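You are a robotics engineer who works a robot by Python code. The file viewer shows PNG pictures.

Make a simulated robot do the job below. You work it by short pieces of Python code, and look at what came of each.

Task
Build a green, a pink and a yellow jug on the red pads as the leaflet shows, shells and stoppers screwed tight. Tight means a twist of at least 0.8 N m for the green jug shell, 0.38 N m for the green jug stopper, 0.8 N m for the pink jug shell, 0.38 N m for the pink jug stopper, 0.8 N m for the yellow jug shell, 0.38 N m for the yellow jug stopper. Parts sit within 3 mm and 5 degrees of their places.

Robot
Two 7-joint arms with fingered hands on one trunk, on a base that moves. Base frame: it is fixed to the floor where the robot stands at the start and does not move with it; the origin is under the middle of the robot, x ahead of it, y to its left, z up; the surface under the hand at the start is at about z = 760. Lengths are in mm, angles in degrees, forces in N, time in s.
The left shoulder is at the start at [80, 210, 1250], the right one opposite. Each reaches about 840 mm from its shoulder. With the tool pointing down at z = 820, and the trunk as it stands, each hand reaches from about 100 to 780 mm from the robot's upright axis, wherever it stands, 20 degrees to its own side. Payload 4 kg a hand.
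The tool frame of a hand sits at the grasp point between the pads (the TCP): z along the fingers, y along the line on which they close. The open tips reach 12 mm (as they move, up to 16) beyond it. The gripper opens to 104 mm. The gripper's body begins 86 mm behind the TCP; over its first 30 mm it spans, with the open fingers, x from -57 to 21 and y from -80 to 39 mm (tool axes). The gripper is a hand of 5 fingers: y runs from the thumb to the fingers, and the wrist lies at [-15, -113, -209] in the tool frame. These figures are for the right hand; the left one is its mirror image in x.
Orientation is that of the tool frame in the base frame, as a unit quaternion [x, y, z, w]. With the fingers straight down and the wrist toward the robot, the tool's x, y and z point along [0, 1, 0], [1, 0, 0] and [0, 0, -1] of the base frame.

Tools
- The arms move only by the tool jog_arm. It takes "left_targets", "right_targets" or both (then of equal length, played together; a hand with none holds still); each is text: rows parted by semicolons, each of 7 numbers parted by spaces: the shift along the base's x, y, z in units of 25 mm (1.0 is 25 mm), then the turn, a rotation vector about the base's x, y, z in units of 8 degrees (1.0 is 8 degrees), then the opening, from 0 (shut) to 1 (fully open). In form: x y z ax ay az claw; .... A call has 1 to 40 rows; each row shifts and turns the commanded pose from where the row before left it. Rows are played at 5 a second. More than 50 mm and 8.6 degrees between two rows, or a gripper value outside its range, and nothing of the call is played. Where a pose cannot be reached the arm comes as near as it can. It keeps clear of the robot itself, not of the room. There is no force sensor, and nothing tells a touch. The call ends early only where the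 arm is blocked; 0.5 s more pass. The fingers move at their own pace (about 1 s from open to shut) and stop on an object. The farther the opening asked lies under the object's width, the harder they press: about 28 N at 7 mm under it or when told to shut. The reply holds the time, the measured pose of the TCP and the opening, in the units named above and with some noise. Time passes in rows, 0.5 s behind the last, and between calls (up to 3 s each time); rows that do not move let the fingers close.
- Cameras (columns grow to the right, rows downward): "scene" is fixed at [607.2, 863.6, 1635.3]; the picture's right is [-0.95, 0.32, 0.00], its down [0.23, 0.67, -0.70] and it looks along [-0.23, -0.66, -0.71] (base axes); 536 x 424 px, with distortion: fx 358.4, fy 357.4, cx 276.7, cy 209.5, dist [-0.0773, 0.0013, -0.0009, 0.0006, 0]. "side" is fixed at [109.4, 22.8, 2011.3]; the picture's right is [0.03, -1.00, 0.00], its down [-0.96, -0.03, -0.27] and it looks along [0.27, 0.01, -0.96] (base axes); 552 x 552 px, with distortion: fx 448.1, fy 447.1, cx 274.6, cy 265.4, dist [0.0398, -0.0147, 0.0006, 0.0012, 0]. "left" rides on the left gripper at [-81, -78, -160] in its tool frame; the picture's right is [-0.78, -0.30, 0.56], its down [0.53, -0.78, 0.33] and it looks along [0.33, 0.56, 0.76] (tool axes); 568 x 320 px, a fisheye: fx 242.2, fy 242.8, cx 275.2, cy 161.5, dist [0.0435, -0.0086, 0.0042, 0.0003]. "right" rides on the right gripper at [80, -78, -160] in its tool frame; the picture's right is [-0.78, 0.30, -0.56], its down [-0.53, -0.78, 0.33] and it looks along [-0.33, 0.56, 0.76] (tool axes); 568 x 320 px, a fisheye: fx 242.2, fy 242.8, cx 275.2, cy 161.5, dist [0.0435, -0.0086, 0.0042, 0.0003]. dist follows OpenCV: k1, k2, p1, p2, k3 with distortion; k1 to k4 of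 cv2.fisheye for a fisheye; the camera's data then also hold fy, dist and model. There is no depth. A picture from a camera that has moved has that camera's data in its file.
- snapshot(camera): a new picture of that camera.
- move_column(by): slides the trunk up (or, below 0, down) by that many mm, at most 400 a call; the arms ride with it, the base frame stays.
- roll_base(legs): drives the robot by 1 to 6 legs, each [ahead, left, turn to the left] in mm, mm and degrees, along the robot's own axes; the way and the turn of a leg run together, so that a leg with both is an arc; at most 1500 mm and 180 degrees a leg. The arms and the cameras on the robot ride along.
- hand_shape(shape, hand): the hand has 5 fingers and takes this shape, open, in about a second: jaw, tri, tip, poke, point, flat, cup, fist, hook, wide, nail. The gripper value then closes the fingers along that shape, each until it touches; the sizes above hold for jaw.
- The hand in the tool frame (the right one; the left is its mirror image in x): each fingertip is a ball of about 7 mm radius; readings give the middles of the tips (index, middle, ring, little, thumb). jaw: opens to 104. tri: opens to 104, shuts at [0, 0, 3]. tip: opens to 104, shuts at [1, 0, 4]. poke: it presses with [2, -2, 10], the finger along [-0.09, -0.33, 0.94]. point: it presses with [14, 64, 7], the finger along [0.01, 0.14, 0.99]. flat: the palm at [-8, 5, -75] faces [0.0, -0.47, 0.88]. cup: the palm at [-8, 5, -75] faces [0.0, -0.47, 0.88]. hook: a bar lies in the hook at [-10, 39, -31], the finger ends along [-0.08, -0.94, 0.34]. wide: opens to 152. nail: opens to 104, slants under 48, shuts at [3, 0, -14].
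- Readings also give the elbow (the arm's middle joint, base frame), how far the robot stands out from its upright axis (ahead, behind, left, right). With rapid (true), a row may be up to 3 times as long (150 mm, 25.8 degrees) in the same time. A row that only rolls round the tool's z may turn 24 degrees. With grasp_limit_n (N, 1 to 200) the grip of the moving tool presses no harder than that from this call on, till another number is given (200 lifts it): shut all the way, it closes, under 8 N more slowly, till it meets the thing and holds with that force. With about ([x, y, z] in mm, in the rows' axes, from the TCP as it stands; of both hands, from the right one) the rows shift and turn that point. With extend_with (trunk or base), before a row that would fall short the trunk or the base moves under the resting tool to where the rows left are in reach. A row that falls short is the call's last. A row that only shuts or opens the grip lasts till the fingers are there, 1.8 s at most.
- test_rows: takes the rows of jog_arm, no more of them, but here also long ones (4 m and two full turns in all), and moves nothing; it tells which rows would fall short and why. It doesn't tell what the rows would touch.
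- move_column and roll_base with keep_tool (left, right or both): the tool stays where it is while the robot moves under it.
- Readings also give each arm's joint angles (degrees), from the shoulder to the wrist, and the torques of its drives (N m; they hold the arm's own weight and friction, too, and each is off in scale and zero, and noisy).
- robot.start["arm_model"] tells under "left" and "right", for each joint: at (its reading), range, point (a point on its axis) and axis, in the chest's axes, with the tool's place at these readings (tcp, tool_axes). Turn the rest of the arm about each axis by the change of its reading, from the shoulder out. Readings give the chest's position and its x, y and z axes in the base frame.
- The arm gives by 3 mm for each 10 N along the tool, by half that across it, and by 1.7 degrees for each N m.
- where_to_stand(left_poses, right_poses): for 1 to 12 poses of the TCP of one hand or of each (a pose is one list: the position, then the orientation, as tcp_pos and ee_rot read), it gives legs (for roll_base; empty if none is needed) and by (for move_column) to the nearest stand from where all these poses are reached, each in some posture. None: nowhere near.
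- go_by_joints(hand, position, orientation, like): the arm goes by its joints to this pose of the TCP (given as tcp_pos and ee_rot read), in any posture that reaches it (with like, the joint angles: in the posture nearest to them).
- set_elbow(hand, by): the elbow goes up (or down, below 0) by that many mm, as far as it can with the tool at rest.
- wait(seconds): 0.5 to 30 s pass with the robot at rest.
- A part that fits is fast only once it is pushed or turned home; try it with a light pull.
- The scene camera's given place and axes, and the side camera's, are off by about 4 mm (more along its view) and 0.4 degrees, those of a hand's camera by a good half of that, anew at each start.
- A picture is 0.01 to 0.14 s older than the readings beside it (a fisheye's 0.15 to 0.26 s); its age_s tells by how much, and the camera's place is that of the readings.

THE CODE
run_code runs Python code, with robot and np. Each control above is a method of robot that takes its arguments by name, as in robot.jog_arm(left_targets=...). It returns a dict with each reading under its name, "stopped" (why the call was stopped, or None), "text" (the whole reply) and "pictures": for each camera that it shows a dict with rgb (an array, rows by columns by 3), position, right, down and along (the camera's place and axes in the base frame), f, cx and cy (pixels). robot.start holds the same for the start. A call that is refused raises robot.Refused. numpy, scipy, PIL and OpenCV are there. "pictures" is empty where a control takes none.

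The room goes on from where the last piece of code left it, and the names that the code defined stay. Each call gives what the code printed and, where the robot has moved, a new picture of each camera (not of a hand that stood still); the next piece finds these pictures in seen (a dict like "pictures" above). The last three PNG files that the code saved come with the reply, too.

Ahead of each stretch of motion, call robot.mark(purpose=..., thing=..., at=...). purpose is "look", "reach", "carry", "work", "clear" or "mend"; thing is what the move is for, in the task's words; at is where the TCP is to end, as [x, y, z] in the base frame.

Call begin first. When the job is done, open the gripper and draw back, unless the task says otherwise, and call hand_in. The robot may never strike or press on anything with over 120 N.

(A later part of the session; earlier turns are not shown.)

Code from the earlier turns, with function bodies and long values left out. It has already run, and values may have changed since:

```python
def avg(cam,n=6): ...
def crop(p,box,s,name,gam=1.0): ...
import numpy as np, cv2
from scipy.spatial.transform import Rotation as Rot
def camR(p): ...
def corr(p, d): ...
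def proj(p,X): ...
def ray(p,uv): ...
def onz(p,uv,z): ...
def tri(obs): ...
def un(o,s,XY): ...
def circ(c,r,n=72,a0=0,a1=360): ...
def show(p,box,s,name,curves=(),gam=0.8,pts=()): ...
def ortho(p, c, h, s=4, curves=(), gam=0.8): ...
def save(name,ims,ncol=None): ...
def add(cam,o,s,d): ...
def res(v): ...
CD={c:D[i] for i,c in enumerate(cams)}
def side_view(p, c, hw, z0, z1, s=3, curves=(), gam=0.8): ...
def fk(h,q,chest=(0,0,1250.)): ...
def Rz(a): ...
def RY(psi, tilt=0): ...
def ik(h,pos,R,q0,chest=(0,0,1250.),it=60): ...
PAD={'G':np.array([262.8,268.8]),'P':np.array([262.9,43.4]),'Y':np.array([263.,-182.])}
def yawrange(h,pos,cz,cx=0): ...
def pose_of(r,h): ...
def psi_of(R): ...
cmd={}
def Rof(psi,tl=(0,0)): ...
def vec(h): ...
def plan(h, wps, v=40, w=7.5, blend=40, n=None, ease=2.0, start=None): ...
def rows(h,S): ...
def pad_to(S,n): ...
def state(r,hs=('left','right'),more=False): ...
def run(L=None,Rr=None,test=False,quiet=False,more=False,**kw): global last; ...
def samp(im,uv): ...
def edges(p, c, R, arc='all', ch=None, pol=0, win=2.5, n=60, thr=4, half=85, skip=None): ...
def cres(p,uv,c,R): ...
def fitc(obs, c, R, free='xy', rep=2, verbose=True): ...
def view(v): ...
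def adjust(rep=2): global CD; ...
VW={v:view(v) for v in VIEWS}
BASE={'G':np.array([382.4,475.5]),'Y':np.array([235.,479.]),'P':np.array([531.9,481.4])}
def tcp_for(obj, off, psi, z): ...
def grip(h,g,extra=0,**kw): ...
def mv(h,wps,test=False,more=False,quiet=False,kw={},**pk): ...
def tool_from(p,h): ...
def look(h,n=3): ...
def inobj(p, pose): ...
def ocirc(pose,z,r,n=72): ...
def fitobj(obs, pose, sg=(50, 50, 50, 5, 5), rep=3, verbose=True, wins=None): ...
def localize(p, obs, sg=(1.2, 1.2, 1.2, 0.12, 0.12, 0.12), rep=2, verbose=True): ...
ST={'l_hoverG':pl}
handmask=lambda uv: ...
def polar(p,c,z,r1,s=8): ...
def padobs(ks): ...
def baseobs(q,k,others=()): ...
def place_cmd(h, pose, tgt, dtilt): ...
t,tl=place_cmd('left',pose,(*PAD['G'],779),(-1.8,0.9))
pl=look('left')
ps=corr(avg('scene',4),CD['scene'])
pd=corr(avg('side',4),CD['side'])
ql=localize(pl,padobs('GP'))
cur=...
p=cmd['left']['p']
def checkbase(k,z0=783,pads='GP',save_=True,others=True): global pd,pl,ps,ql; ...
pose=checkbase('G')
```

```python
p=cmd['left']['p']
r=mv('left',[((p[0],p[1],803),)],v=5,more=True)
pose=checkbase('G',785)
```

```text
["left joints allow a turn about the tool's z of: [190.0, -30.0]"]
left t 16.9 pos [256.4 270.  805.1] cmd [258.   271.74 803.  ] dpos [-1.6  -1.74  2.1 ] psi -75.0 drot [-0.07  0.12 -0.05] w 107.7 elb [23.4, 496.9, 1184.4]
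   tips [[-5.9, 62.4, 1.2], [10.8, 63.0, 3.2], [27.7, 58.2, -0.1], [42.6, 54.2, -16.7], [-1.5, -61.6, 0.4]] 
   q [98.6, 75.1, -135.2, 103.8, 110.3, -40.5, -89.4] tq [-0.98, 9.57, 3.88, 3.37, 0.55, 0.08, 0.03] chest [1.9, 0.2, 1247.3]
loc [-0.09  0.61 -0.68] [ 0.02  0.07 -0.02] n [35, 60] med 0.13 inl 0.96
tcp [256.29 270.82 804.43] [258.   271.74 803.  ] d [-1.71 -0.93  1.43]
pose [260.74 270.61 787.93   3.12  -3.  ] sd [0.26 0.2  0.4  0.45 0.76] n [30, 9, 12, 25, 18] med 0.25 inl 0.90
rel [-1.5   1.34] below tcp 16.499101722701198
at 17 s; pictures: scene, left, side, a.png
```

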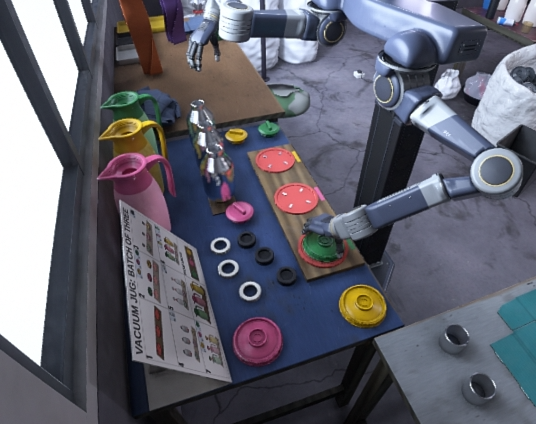

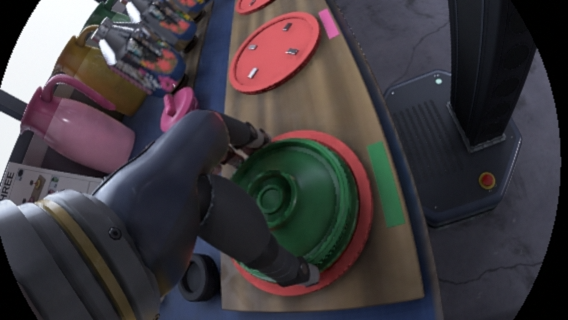

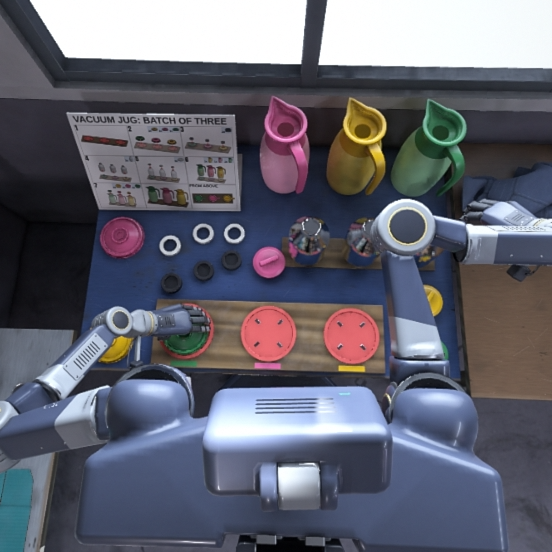

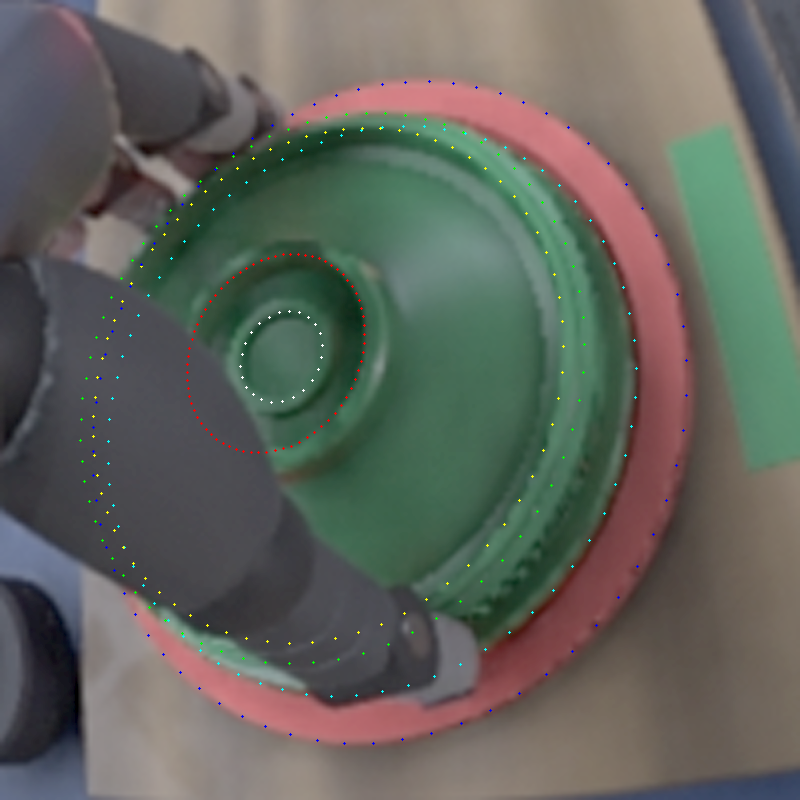

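```python
robot.mark(purpose="mend",thing="green jug base",at=[259,270,797])
r=mv('left',[((259.3,270.0,803),),((259.3,270.0,793),)],v=3,blend=1,more=True)
pose=checkbase('G',783); ST['l_place2']=pl
```

```text
["left joints allow a turn about the tool's z of: [190.0, -30.0]"]
left t 18.6 pos [257.6 270.2 798.1] cmd [259.3 270.  793. ] dpos [-1.7  0.2  5.1] psi -75.0 drot [-0.4  -0.03 -0.05] w 108.6 elb [25.1, 498.4, 1179.2]
   tips [[-5.2, 63.3, 1.1], [11.2, 64.4, 2.1], [28.0, 58.7, 0.2], [42.6, 54.2, -16.7], [-1.4, -61.2, 0.3]] 
   q [98.4, 73.8, -135.2, 102.3, 110.2, -40.7, -90.1] tq [-1.52, 6.94, 1.7, 2.86, 0.38, 0.51, -0.03] chest [1.9, -0.2, 1247.9]
loc [-0.1   1.04  0.27] [ 0.08  0.05 -0.  ] n [36, 60] med 0.13 inl 0.95
tcp [257.9  270.3  798.21] [259.3 270.  793. ] d [-1.4   0.3   5.21]
pose [261.54 268.59 782.85   1.15   0.19] sd [0.27 0.25 0.4  0.42 0.76] n [26, 7, 11, 25, 22] med 0.13 inl 0.87
rel [-0.69 -0.68] below tcp 15.360622855880365
at 19 s; pictures: scene, left, side, a.png
```

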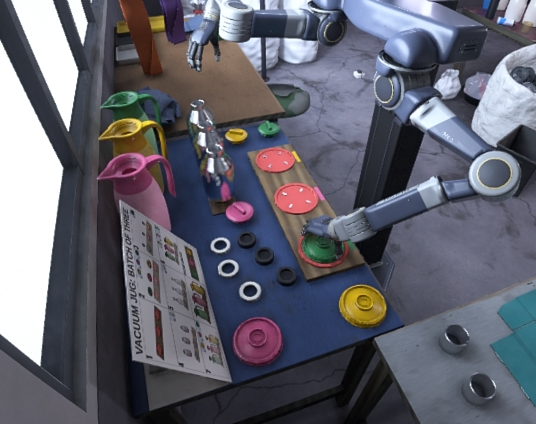

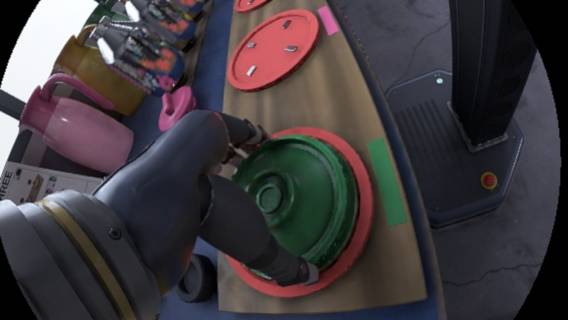

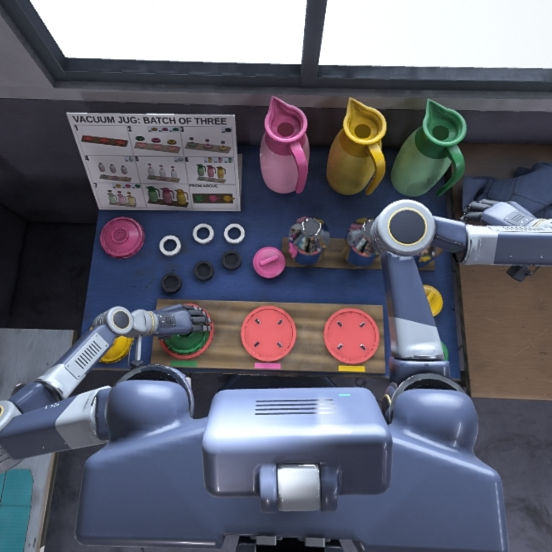

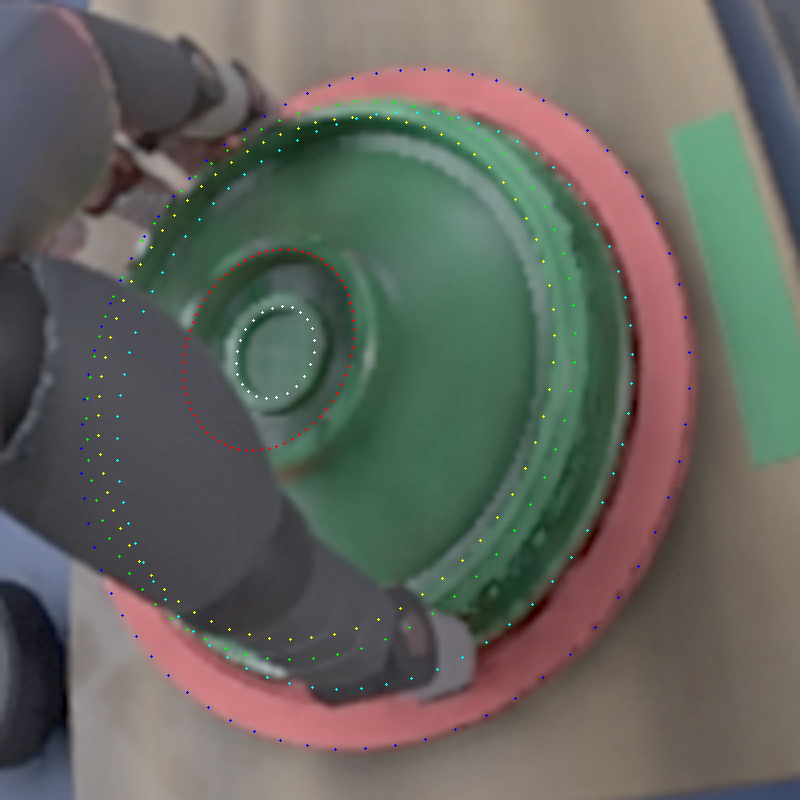

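```python
robot.mark(purpose="work",thing="green jug base",at=[259,270,797])
def turn_rows(h,cen,dpsi,dz=0,w=7.5,g=None,ease=1.5,n=None):
    s0=vec(h); N=n or max(1,int(np.ceil(abs(dpsi)/w+min(ease,abs(dpsi)/w))))
    t=np.arange(N)+.5; e=max(min(ease,N/2),1e-6); sp=np.minimum(1,np.minimum(t,N-t)/e); u=np.cumsum(sp)/sp.sum(); S=[]
    for f in u:
        s=s0.copy(); R=Rz(dpsi*f); c=np.array([cen[0],cen[1],0.])
        s[:3]=c+R@(s0[:3]-c); s[2]+=dz*f; s[3]+=dpsi*f; s[5:7]=(R@np.r_[s0[5:7],0])[:2]
        if g is not None: s[4]=g
        S.append(s)
    return np.array(S)
cen=cmd['left']['p'][:2]+(pose[:2]-np.array([257.9,270.3]))
print(cen)
r=run(turn_rows('left',cen,-8,dz=3,w=4),more=True)
```

```text
[262.94 268.29]
["left joints allow a turn about the tool's z of: [190.0, -30.0]"]
left t 19.9 pos [258.  269.  799.9] cmd [259.57 270.49 796.  ] dpos [-1.57 -1.49  3.9 ] psi -83.0 drot [-0.14  0.13  0.34] w 109.6 elb [38.1, 498.3, 1178.7]
   tips [[-5.2, 63.3, 1.1], [9.8, 64.3, 2.3], [28.0, 58.7, 0.2], [42.6, 54.2, -16.7], [0.1, -61.1, -0.2]] 
   q [94.8, 73.5, -133.9, 100.0, 111.4, -45.3, -95.0] tq [-0.8, 8.03, 2.69, 2.99, 0.59, -0.4, -0.07] chest [3.2, 1.5, 1251.5]
at 20 s; pictures: scene, left, side
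```

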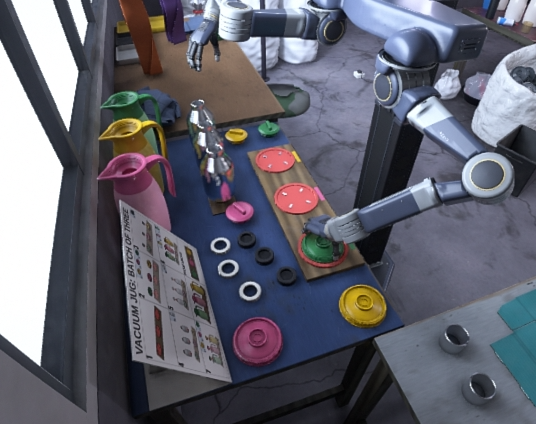

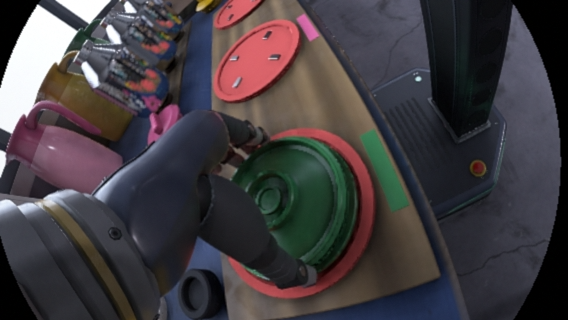

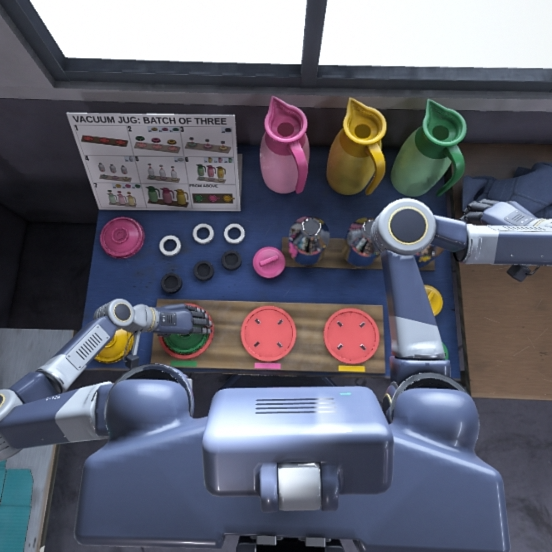

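```python
def lag(r,h):
    p,R=pose_of(r,h); c=cmd[h]; return np.degrees(Rot.from_matrix(R@Rof(c['psi'],c['tl']).T).as_rotvec())
for i in range(4):
    r=run(turn_rows('left',cen,-22,w=6),more=True)
    if lag(r,'left')[2]>1.2: break
pose=checkbase('G',783,pads='GP')
```

```text
["left joints allow a turn about the tool's z of: [160.0, -60.0]"]
left t 21.6 pos [260.1 270.8 799.7] cmd [260.64 271.59 796.  ] dpos [-0.54 -0.79  3.7 ] psi -105.0 drot [-0.35  0.37  0.41] w 109.1 elb [91.3, 503.1, 1174.0]
   tips [[-5.8, 62.8, 0.7], [10.5, 62.8, 2.4], [27.3, 58.1, -0.1], [42.5, 51.8, -15.8], [-1.4, -62.3, 0.2]] 
   q [84.9, 73.0, -130.2, 94.9, 111.9, -58.0, -107.0] tq [-1.5, 8.18, 2.93, 3.49, 0.78, -0.45, -0.16] chest [3.5, 1.6, 1251.2]
["left joints allow a turn about the tool's z of: [140.0, -80.0]"]
left t 23.4 pos [259.5 271.6 799.8] cmd [262.05 272.21 796.  ] dpos [-2.55 -0.61  3.8 ] psi -127.0 drot [0.18 0.17 1.94] w 107.8 elb [139.1, 497.1, 1180.0]
   tips [[-5.4, 62.5, 1.0], [12.1, 61.1, 3.2], [27.7, 57.9, 0.4], [42.9, 50.8, -16.3], [-6.7, -60.8, -0.1]] 
   q [75.0, 73.9, -129.1, 92.0, 110.6, -66.1, -116.9] tq [-2.81, 6.6, 3.1, 3.41, 0.51, -0.19, -1.09] chest [2.8, 1.8, 1251.5]
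loc [ 1.61 -0.81 -0.64] [-0.02 -0.    0.02] n [41, 24] med 0.15 inl 0.88
tcp [261.78 271.83 799.53] [262.05 272.21 796.  ] d [-0.27 -0.38  3.53]
pose [261.91 268.56 781.66   0.85   0.06] sd [0.25 0.28 0.43 0.38 0.74] n [29, 8, 12, 25, 25] med 0.13 inl 0.92
rel [-0.33 -0.71] below tcp 17.868948521620155
at 23 s; pictures: scene, left, side, a.png
```

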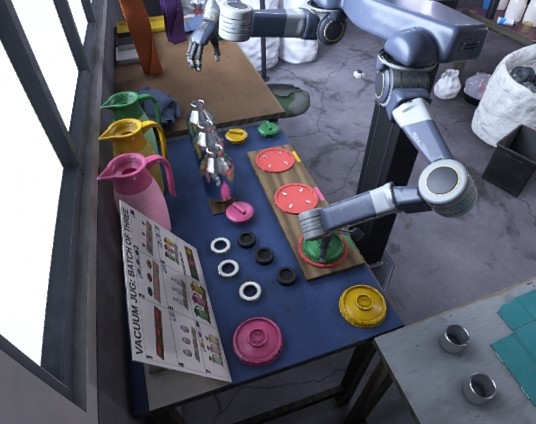

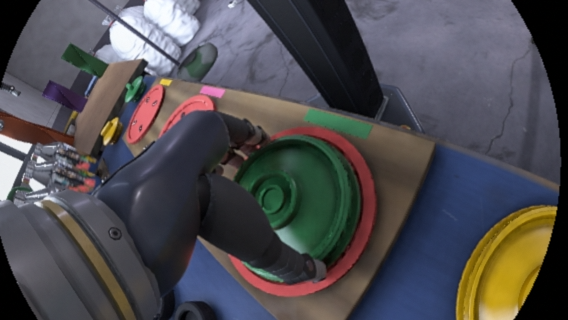

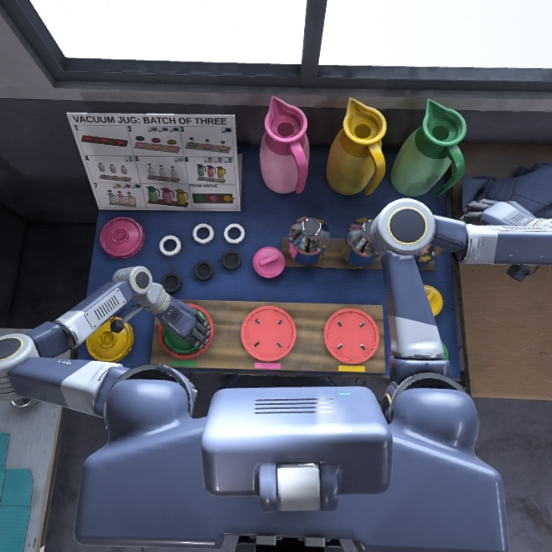

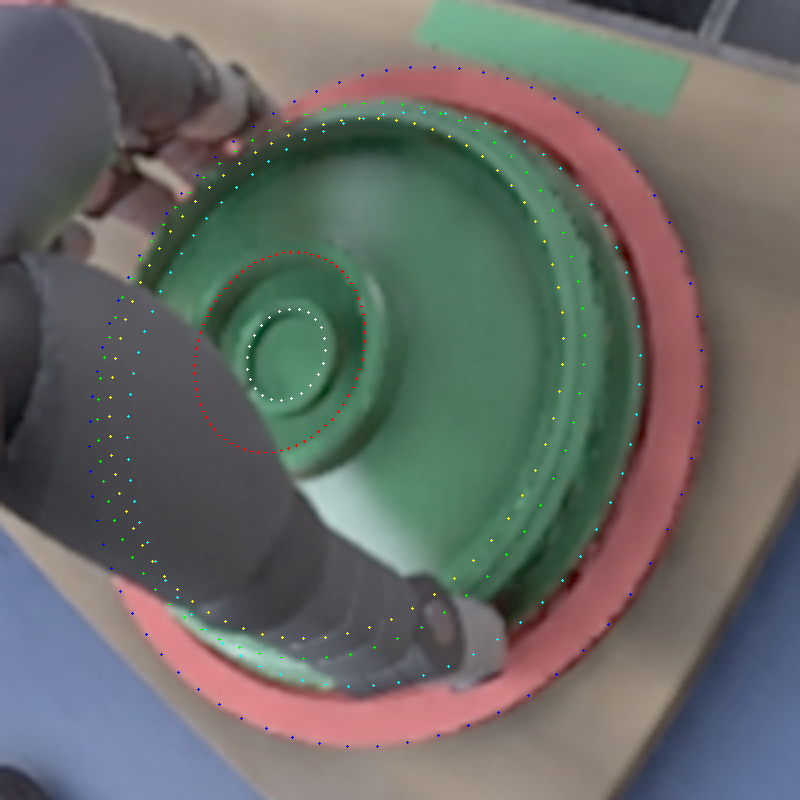

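```python
cmd['left']['p']=cmd['left']['p']+[-1,-1.2,1.5]
p=cmd['left']['p'].copy()
robot.mark(purpose="clear",thing="green jug base",at=[float(p[0]),float(p[1]),845])
s=vec('left'); s[4]=0.95; s[2]+=2; s[3]+=1
r=run(np.array([s,s,s]),quiet=True)
t=tcp_for(BASE['P'],(3,1.5),-75,773)
robot.mark(purpose="reach",thing="pink jug base",at=t.tolist())
wp=[((p[0],p[1],850),-126,0.95,(0,0)),((t[0],t[1],850),-75,0.95),((t[0],t[1],790),),(t,None,0.92)]
mv('left',wp,test=True)
S=plan('left',wp[:3],v=42); 
S=np.r_[S,plan('left',wp[3:],v=12,start=S[-1],ease=1)]
r=run(S,more=True)
pl=look('left')
fitc([(pl,0,0,dict(arc='near',ch=[1,-1,0],pol=-1,half=70,win=4))],(*BASE['P'],763.6),63.8,'xy',3)
show(pl,(180,80,400,310),4,'a.png',[circ((*BASE['P'],790),20),circ((*BASE['P'],779),59),circ((*BASE['P'],763.6),63.8)],0.6)
```

```text
["left joints allow a turn about the tool's z of: [140.0, -80.0]"]
14 rows: left hand would fall short: row 11, 12, 13 (row 11: joint 4 at its end (1 is at the shoulder); short by 6.0 mm and 1.0 degrees; the last pose is in reach with the trunk moved by -150.0 mm; with extend_with the robot looks for a place from which the rows are in reach)
['left hand out of reach, approached as far as the arm can: row 11 (row 11: joint 4 at its end (1 is at the shoulder); short by 19.0 mm and 2.0 degrees)', "left joints allow a turn about the tool's z of: [0.0, -80.0]"]
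left t 28.0 pos [515.3 472.7 841.1] cmd [528.61 482.07 773.  ] dpos [-13.31  -9.37  68.1 ] psi -75.0 drot [-0.1  -0.13 -2.37] w 144.5 elb [270.4, 418.3, 1155.7]
   tips [[-5.9, 78.7, -11.6], [11.4, 79.2, -10.1], [27.7, 78.4, -14.3], [44.7, 74.6, -33.8], [0.6, -80.2, -11.0]] 
   q [43.8, 71.1, -101.6, 3.9, 133.0, -89.4, -123.2] tq [-0.92, 17.54, 1.18, -1.06, 0.7, -0.49, 0.01] chest [3.9, 0.7, 1248.4]
fit {'x': 530.72, 'y': 481.71, 'z': 763.6, 'r': 63.8} n [23] med 0.11 inl 1.00
at 28 s; pictures: scene, left, side, a.png
```

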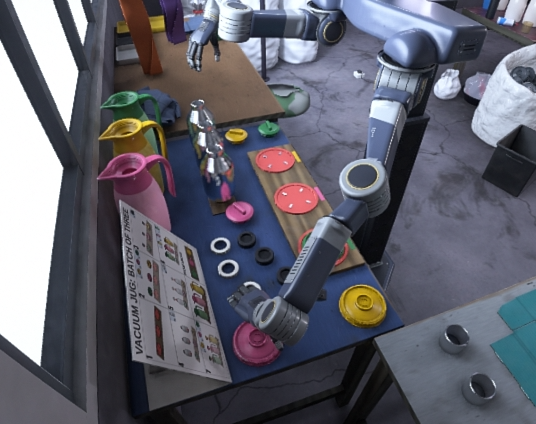

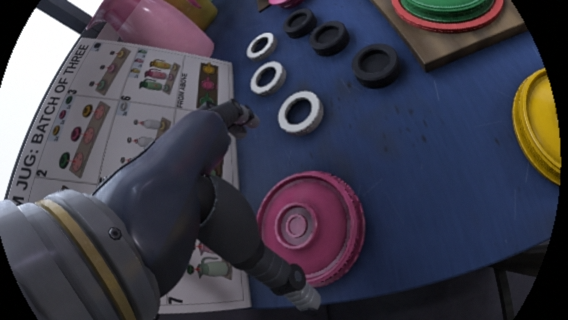

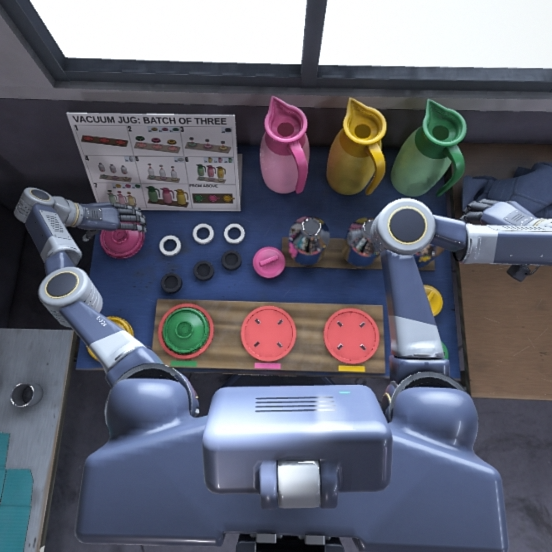

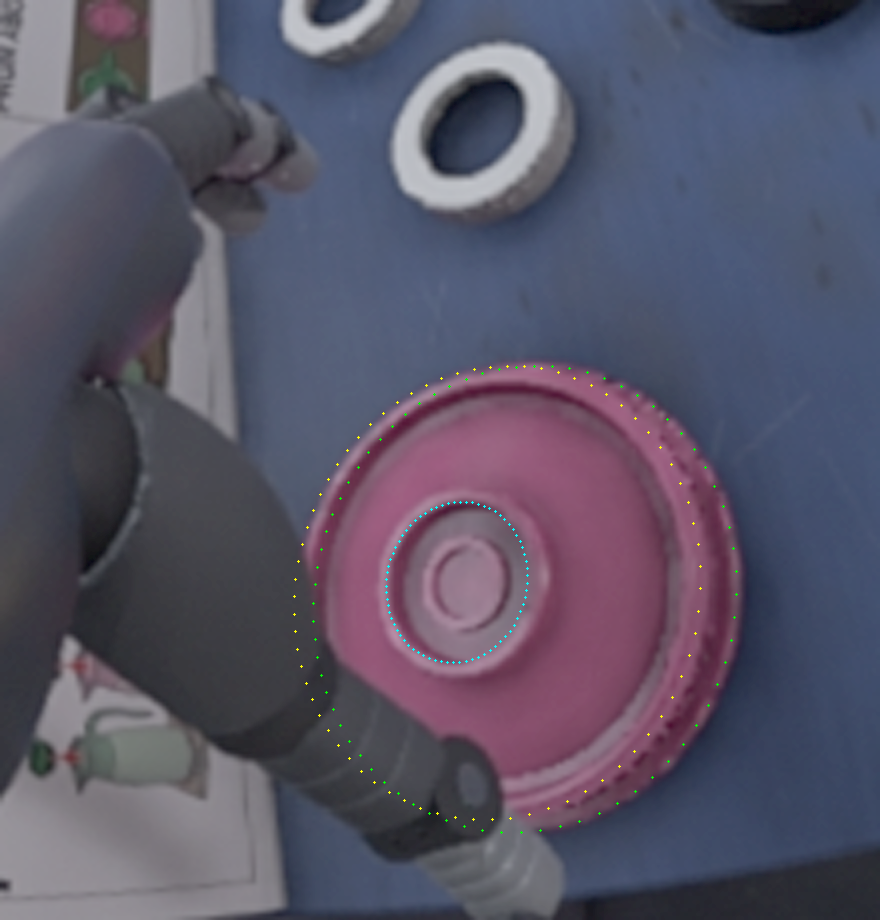

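```python
def cmd_probe(h,r=None):
    r=r or last
    t=robot.test_rows(**{h+'_targets':'0 0 0 0 0 0 %.3f'%cmd[h]['g']})
    print(t['text']); return t
robot.mark(purpose="reach",thing="pink jug base",at=[529,482,773])
r=robot.move_column(by=-100,keep_tool='both'); last=r; print(r['text'])
t=cmd_probe('left'); print(t.keys())
```

```text
t: 30.0
left_tcp_pos: [514.0, 471.5, 842.3]
left_ee_rot: [0.994, 0.11, 0.001, 0.001]
left_grip_width: 144.5
left_shape: wide
left_fingertips: [[-5.9, 78.7, -11.6], [11.4, 79.2, -10.1], [27.7, 78.4, -14.3], [44.7, 74.6, -33.8], [0.6, -80.2, -11.0]]
left_joint angles: [55.4, 83.2, -104.9, 27.9, 135.9, -88.4, -110.0]
left_joint torques: [-1.23, 16.47, 3.06, -1.43, 0.76, -0.23, -0.07]
left_elbow: [232.6, 463.1, 1123.0]
right_tcp_pos: [439.5, -400.7, 1098.2]
right_ee_rot: [0.462, 0.887, 0.0, 0.0]
right_grip_width: 82.2
right_shape: jaw
right_fingertips: [[5.8, 49.1, 3.8], [-11.3, 48.6, 4.1], [-27.2, 50.0, -0.4], [-42.4, 45.9, -14.0], [-0.9, -49.8, 3.1]]
right_joint angles: [-1.8, 114.1, 82.9, 85.7, -78.9, -115.6, -111.5]
right_joint torques: [0.13, 11.56, -3.8, -1.54, 0.96, -0.24, -0.05]
right_elbow: [353.0, -182.6, 1275.7]
trunk travel left (down, up): [-525.0, 315.0]
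robot x, y, heading: [-0.3, 1.8, 0.1]
stands out: [583.0, 270.0, 646.0, 528.0]
chest position: [3.3, 1.1, 1152.1]
chest axes: [[1.0, 0.0, -0.0029], [0.0, 1.0, -0.0008], [0.0029, 0.0008, 1.0]]
every row is in reach
left fingertips at the last pose, as now bent (base frame): [[526.0, 393.0, 851.0], [543.0, 397.0, 850.0], [560.0, 401.0, 854.0], [575.0, 408.0, 874.0], [497.0, 550.0, 851.0]]
dict_keys(['stopped', 'text', 'every row is in reach', 'left fingertips at the last pose, as now bent (base frame)', 'pictures'])
at 30 s; pictures: scene, side
```

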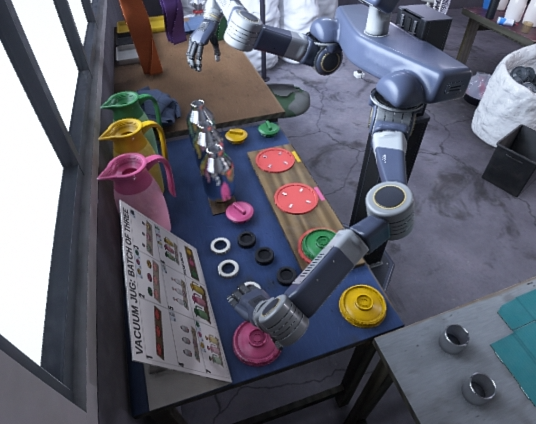

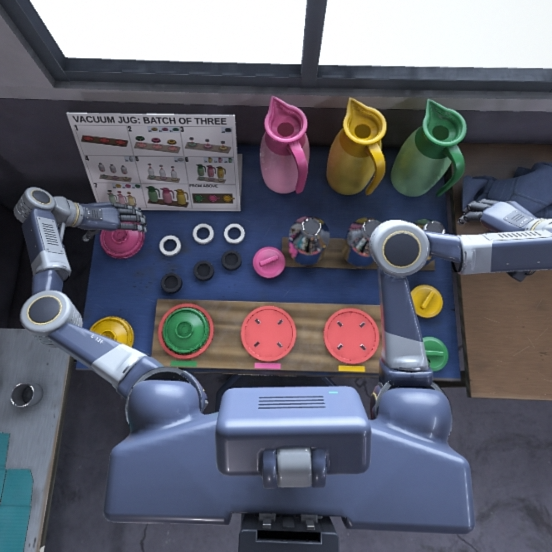

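```python
_run=run
def run(L=None,Rr=None,test=False,check=True,**kw):
    if test: return _run(L,Rr,test=True)
    if check:
        import io,contextlib
        b=io.StringIO()
        with contextlib.redirect_stdout(b): t=_run(L,Rr,test=True)
        if 'every row is in reach' not in t:
            print(b.getvalue()); raise RuntimeError('not in reach; nothing moved')
    r=_run(L,Rr,**kw)
    if 'out of reach' in r['text']: raise RuntimeError('fell short')
    return r
def sync(h,r):
    p,R=pose_of(r,h); psi=psi_of(R); psi+=360*round((cmd[h]['psi']-psi)/360)
    tl=np.degrees(Rot.from_matrix(R@RY(psi).T).as_rotvec())[:2]
    cmd[h].update(p=p,psi=psi,tl=tl); print('sync',h,cmd[h])
sync('left',r); cmd['left']['p']=np.array([514.7,472,841.3]); cmd['left']['g']=0.95
t=tcp_for(BASE['P']+[-.4,0],(3,1.5),-60,773)
S=plan('left',[((t[0],t[1],835),-60,0.93,(0,0)),((t[0],t[1],790),)],v=25,blend=15)
S=np.r_[S,plan('left',[(t,None,0.92)],v=12,start=S[-1],ease=1)]
r=run(S,more=True)
pl=look('left')
fitc([(pl,0,0,dict(arc='near',ch=[1,-1,0],pol=-1,half=70,win=4))],(*BASE['P'],763.6),63.8,'xy',3)
print(tool_from(corr(pl,-CD['left']),'left')[0])
show(pl,(180,80,400,310),4,'a.png',[circ((*BASE['P'],790),20),circ((*BASE['P'],779),59),circ((*BASE['P'],763.6),63.8)],0.6); ST['l_preP']=pl
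```

```text
sync left {'p': array([514. , 471.5, 842.3]), 'psi': np.float64(-77.37023115110159), 'g': np.float64(0.92), 'tl': array([-0.1 , -0.13])}
["left joints allow a turn about the tool's z of: [10.0, -60.0]"]
left t 32.8 pos [529.1 481.6 771.8] cmd [528.15 481.2  773.  ] dpos [ 0.95  0.4  -1.2 ] psi -60.0 drot [ 0.16  0.28 -0.09] w 140.7 elb [228.2, 468.0, 1084.7]
   tips [[-5.7, 77.5, -9.2], [11.4, 77.6, -8.3], [28.8, 77.2, -12.0], [44.1, 71.8, -31.1], [0.1, -78.2, -8.7]] 
   q [56.4, 76.5, -105.4, 26.5, 136.1, -74.6, -101.1] tq [-1.03, 16.62, 3.26, -0.94, 0.85, -0.21, -0.05] chest [4.9, 1.9, 1148.8]
fit {'x': 531.36, 'y': 482.22, 'z': 763.6, 'r': 63.8} n [20] med 0.13 inl 1.00
[527.17 481.19 772.77]
at 33 s; pictures: scene, left, side, a.png
```

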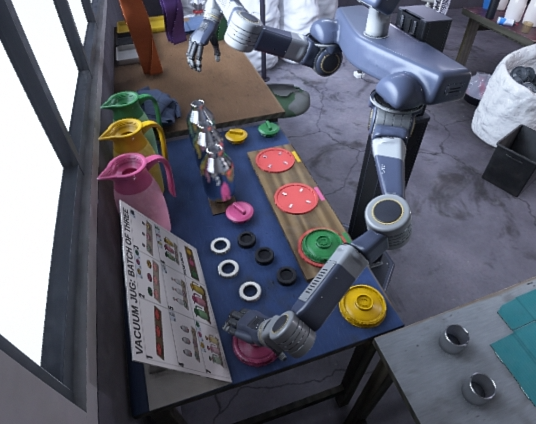

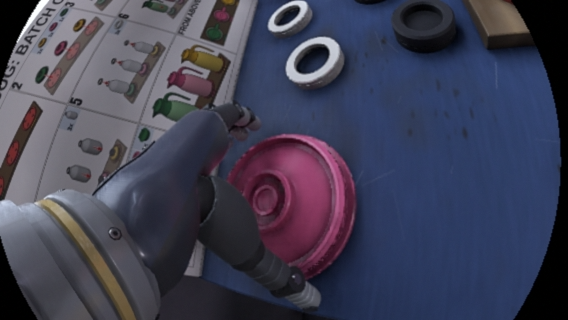

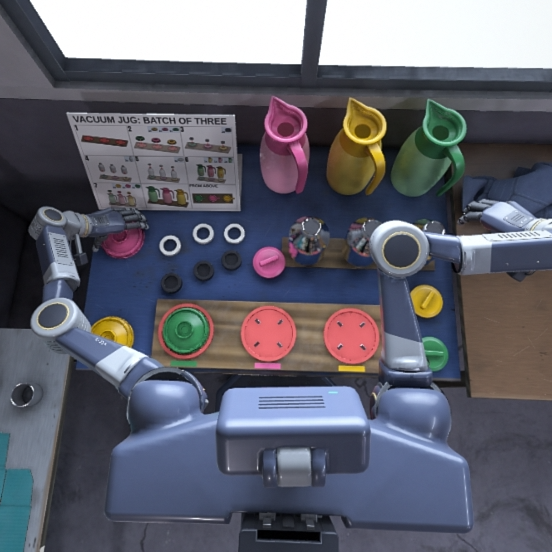

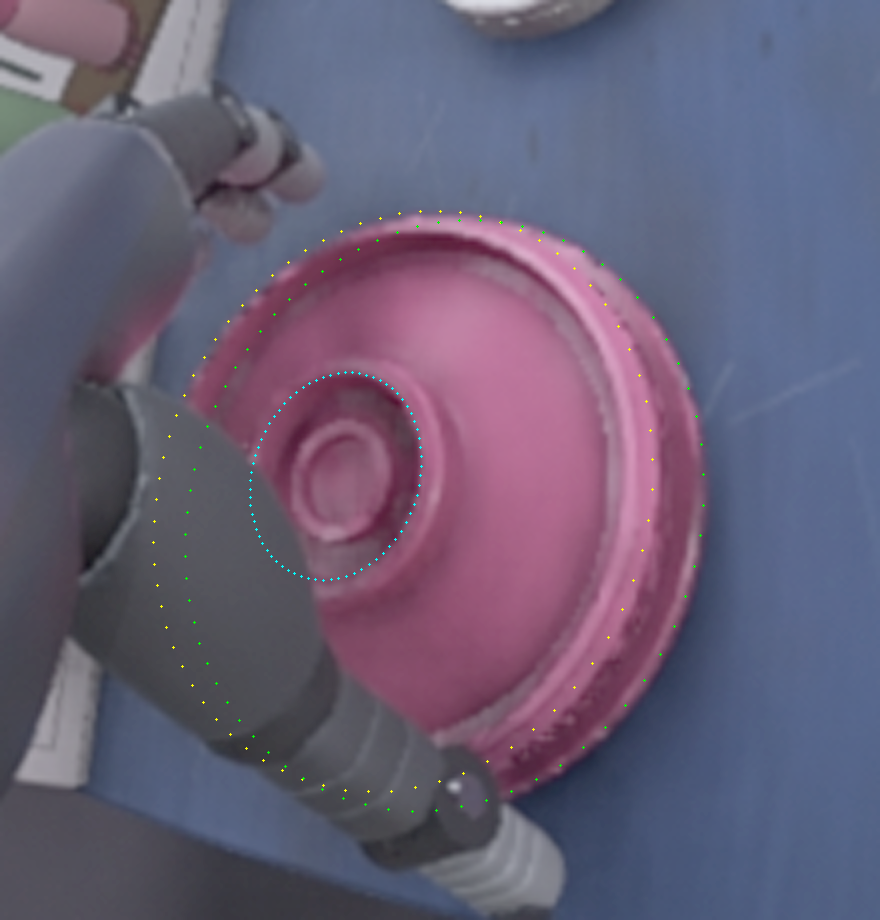

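```python
show(ST['l_preP'],(0,0,250,215),6,'b.png',[],0.8)
r=grip('left',0.68,more=True)
ST['l_gripP']=look('left')
t=tcp_for(PAD['P'],(3,2.3),-60,812)
robot.mark(purpose="carry",thing="pink jug base",at=[float(t[0]),float(t[1]),798])
p=cmd['left']['p']
S=plan('left',[((p[0],p[1],850),),((t[0]+20,t[1]+40,850),),(t,)],v=40,blend=45)
print(S[:,:3])
r=run(S,more=True)
pose=checkbase('P',797,pads='PY')
```

```text
["left joints allow a turn about the tool's z of: [10.0, -60.0]"]
left t 34.3 pos [530.  480.  776.3] cmd [528.15 481.2  773.  ] dpos [ 1.85 -1.2   3.3 ] psi -60.0 drot [ 0.16  0.28 -0.09] w 106.2 elb [225.4, 466.0, 1084.9]
   tips [[-5.2, 61.8, 0.8], [11.3, 59.8, 4.3], [28.8, 56.1, -0.3], [43.5, 52.0, -15.5], [-2.5, -64.9, -0.5]] 
   q [56.3, 76.7, -105.3, 26.4, 136.3, -75.0, -101.1] tq [-0.81, 13.06, 1.65, -1.11, -0.01, 0.11, -0.09] chest [4.2, -0.0, 1148.0]
[[528.15 481.2  782.76]
 [528.14 481.18 812.06]
 [518.77 466.3  844.54]
 [498.39 433.93 850.  ]
 [477.58 400.88 850.  ]
 [456.77 367.83 850.  ]
 [435.96 334.77 850.  ]
 [415.16 301.72 850.  ]
 [394.35 268.67 850.  ]
 [373.54 235.62 850.  ]
 [352.73 202.57 850.  ]
 [331.92 169.51 850.  ]
 [311.11 136.46 850.  ]
 [290.47 103.37 848.61]
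 [272.    71.45 836.66]
 [261.7   51.11 818.32]
 [258.37  44.46 812.  ]]
["left joints allow a turn about the tool's z of: [240.0, -70.0]"]
left t 39.4 pos [259.6  43.7 810.6] cmd [258.37  44.46 812.  ] dpos [ 1.23 -0.76 -1.4 ] psi -60.0 drot [0.22 0.06 0.02] w 109.5 elb [154.4, 435.9, 968.3]
   tips [[-7.0, 59.0, 3.1], [11.2, 58.4, 4.0], [28.6, 54.8, 1.4], [42.2, 50.0, -15.6], [0.0, -66.1, -2.3]] 
   q [68.1, 50.3, -124.9, 134.3, 29.0, -62.3, 17.6] tq [-0.46, 5.2, 2.75, 4.86, -0.15, 0.98, -0.05] chest [2.0, -1.4, 1150.0]
loc [-1.56  0.11 -0.47] [-0.02  0.1   0.01] n [38, 45] med 0.22 inl 0.98
tcp [258.34  42.38 811.5 ] [258.37  44.46 812.  ] d [-0.03 -2.08 -0.5 ]
pose [261.33  46.88 796.16   1.32  -0.55] sd [0.44 0.44 0.67 0.88 1.29] n [24, 2, 7, 22, 19] med 0.26 inl 0.86
rel [-0.78  2.92] below tcp 15.33053930702033
at 39 s; pictures: scene, left, side, b.png, a.png
```

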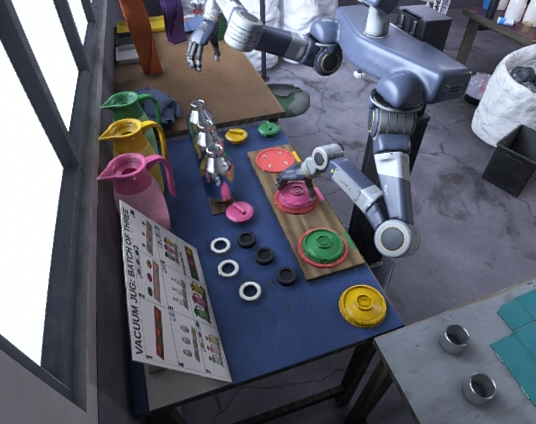

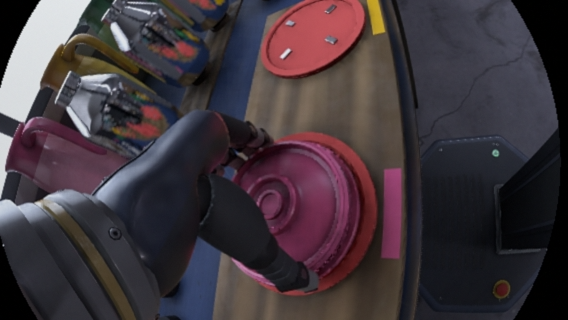

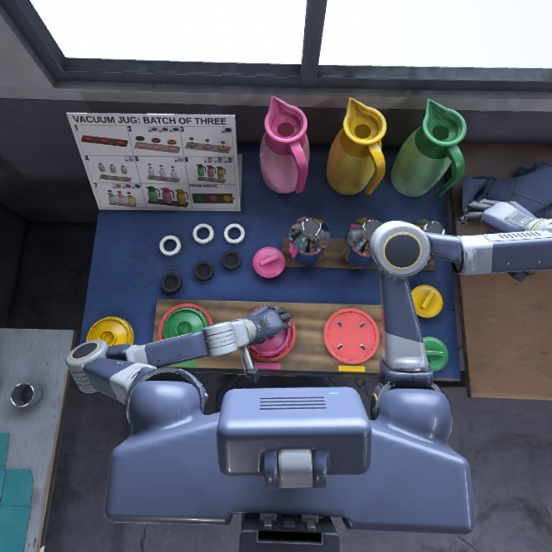

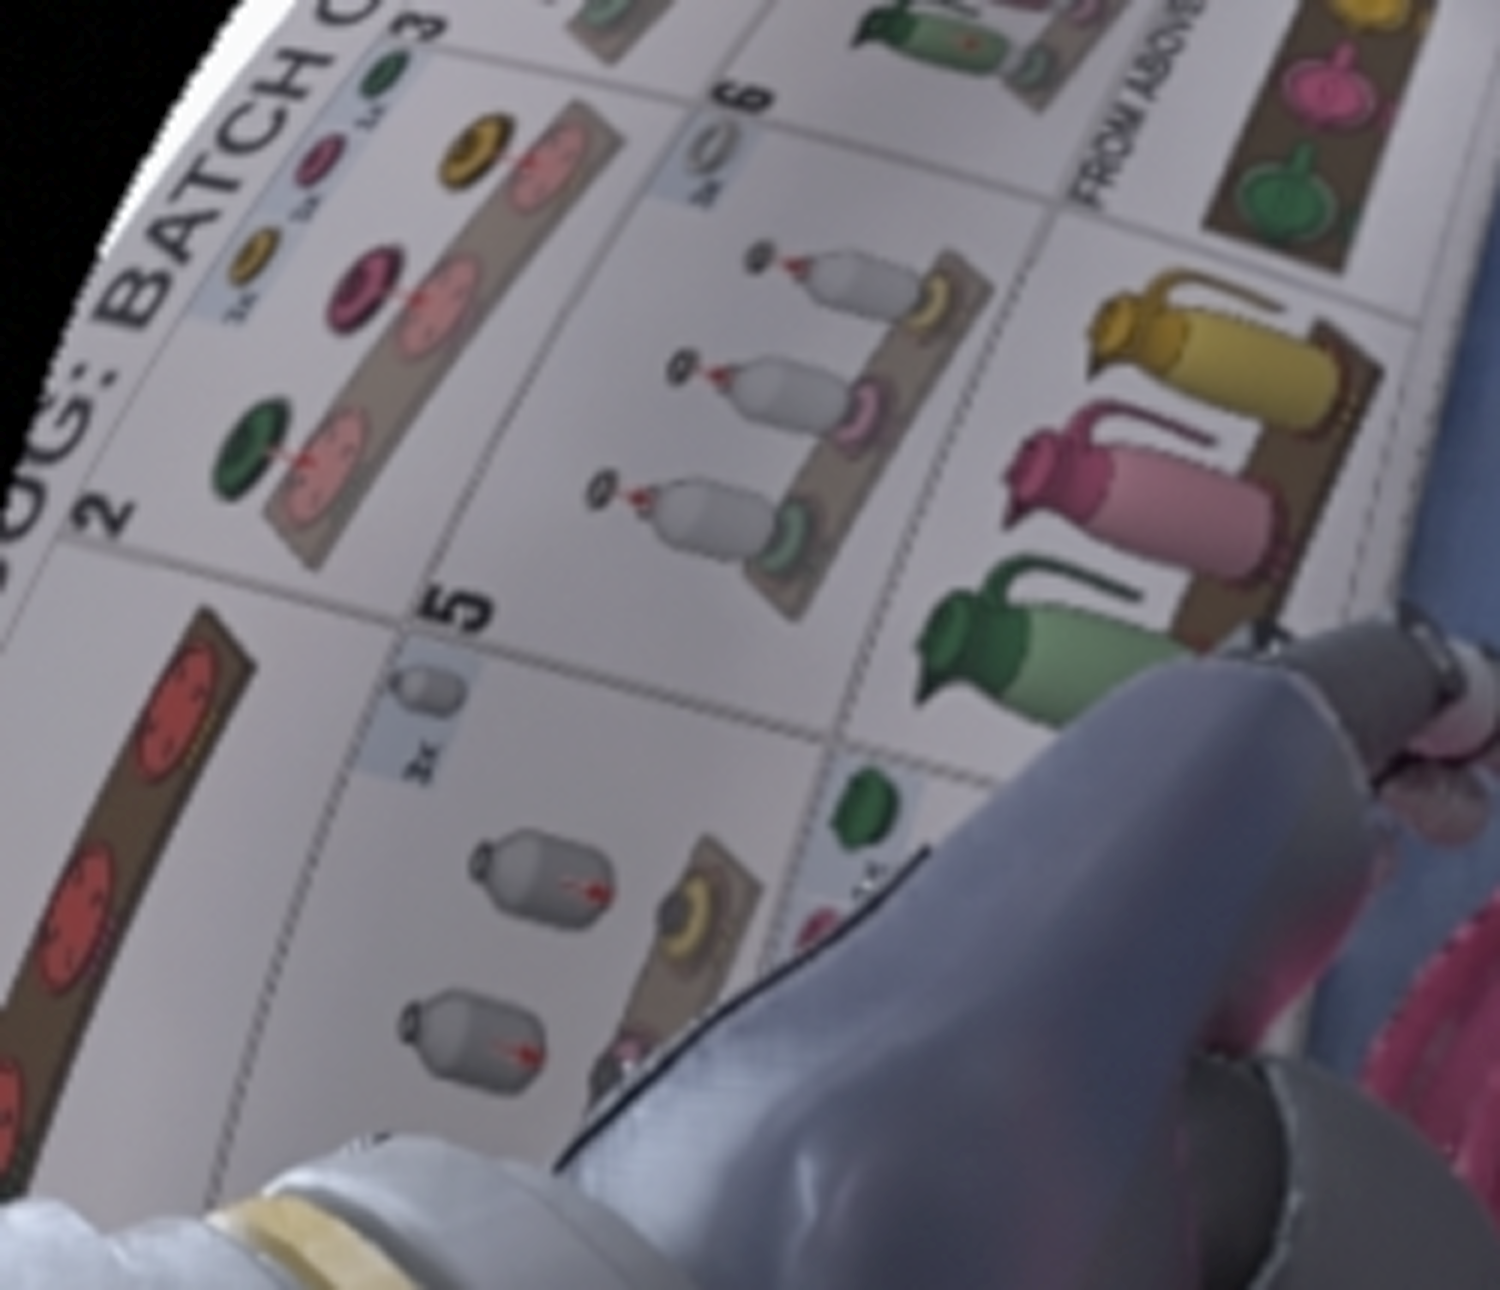

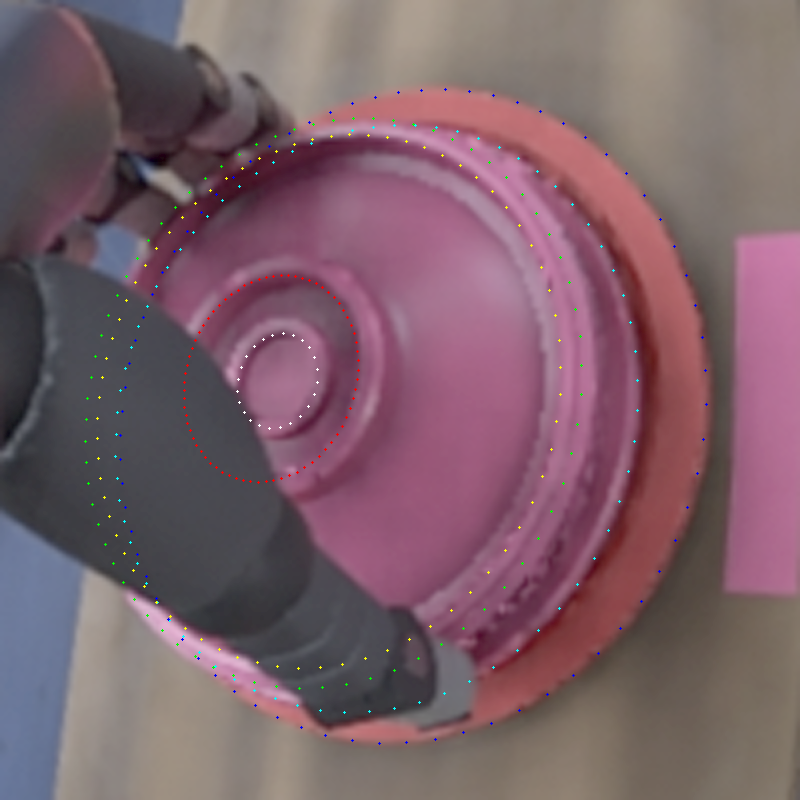

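```python
p=cmd['left']['p']; t=p+[0.6,-3.0,0]
r=mv('left',[((t[0],t[1],805),),((t[0],t[1],796),)],v=6,blend=3,more=True)
pose=checkbase('P',783,pads='PY')
```

```text
["left joints allow a turn about the tool's z of: [240.0, -80.0]"]
left t 40.8 pos [259.9  40.  799.7] cmd [258.97  41.46 796.  ] dpos [ 0.93 -1.46  3.7 ] psi -60.0 drot [-0.36  0.02  0.02] w 109.4 elb [148.8, 438.5, 968.3]
   tips [[-7.0, 59.0, 3.1], [11.2, 58.4, 4.0], [28.6, 54.8, 1.4], [42.2, 50.0, -15.6], [0.0, -66.1, -2.3]] 
   q [69.4, 50.0, -128.2, 132.4, 26.7, -58.8, 17.5] tq [-0.38, 5.62, 1.45, 3.0, -0.18, 0.31, -0.13] chest [1.5, -1.2, 1150.1]
loc [-0.54 -0.03 -0.17] [-0.05  0.08  0.04] n [42, 41] med 0.13 inl 0.90
tcp [259.43  40.67 798.29] [258.97  41.46 796.  ] d [ 0.46 -0.79  2.29]
pose [261.93  45.28 783.06   2.58   0.79] sd [0.44 0.34 0.59 0.54 1.08] n [18, 7, 8, 20, 17] med 0.22 inl 0.89
rel [-0.19  1.31] below tcp 15.233140944853176
at 41 s; pictures: scene, left, side, a.png
```

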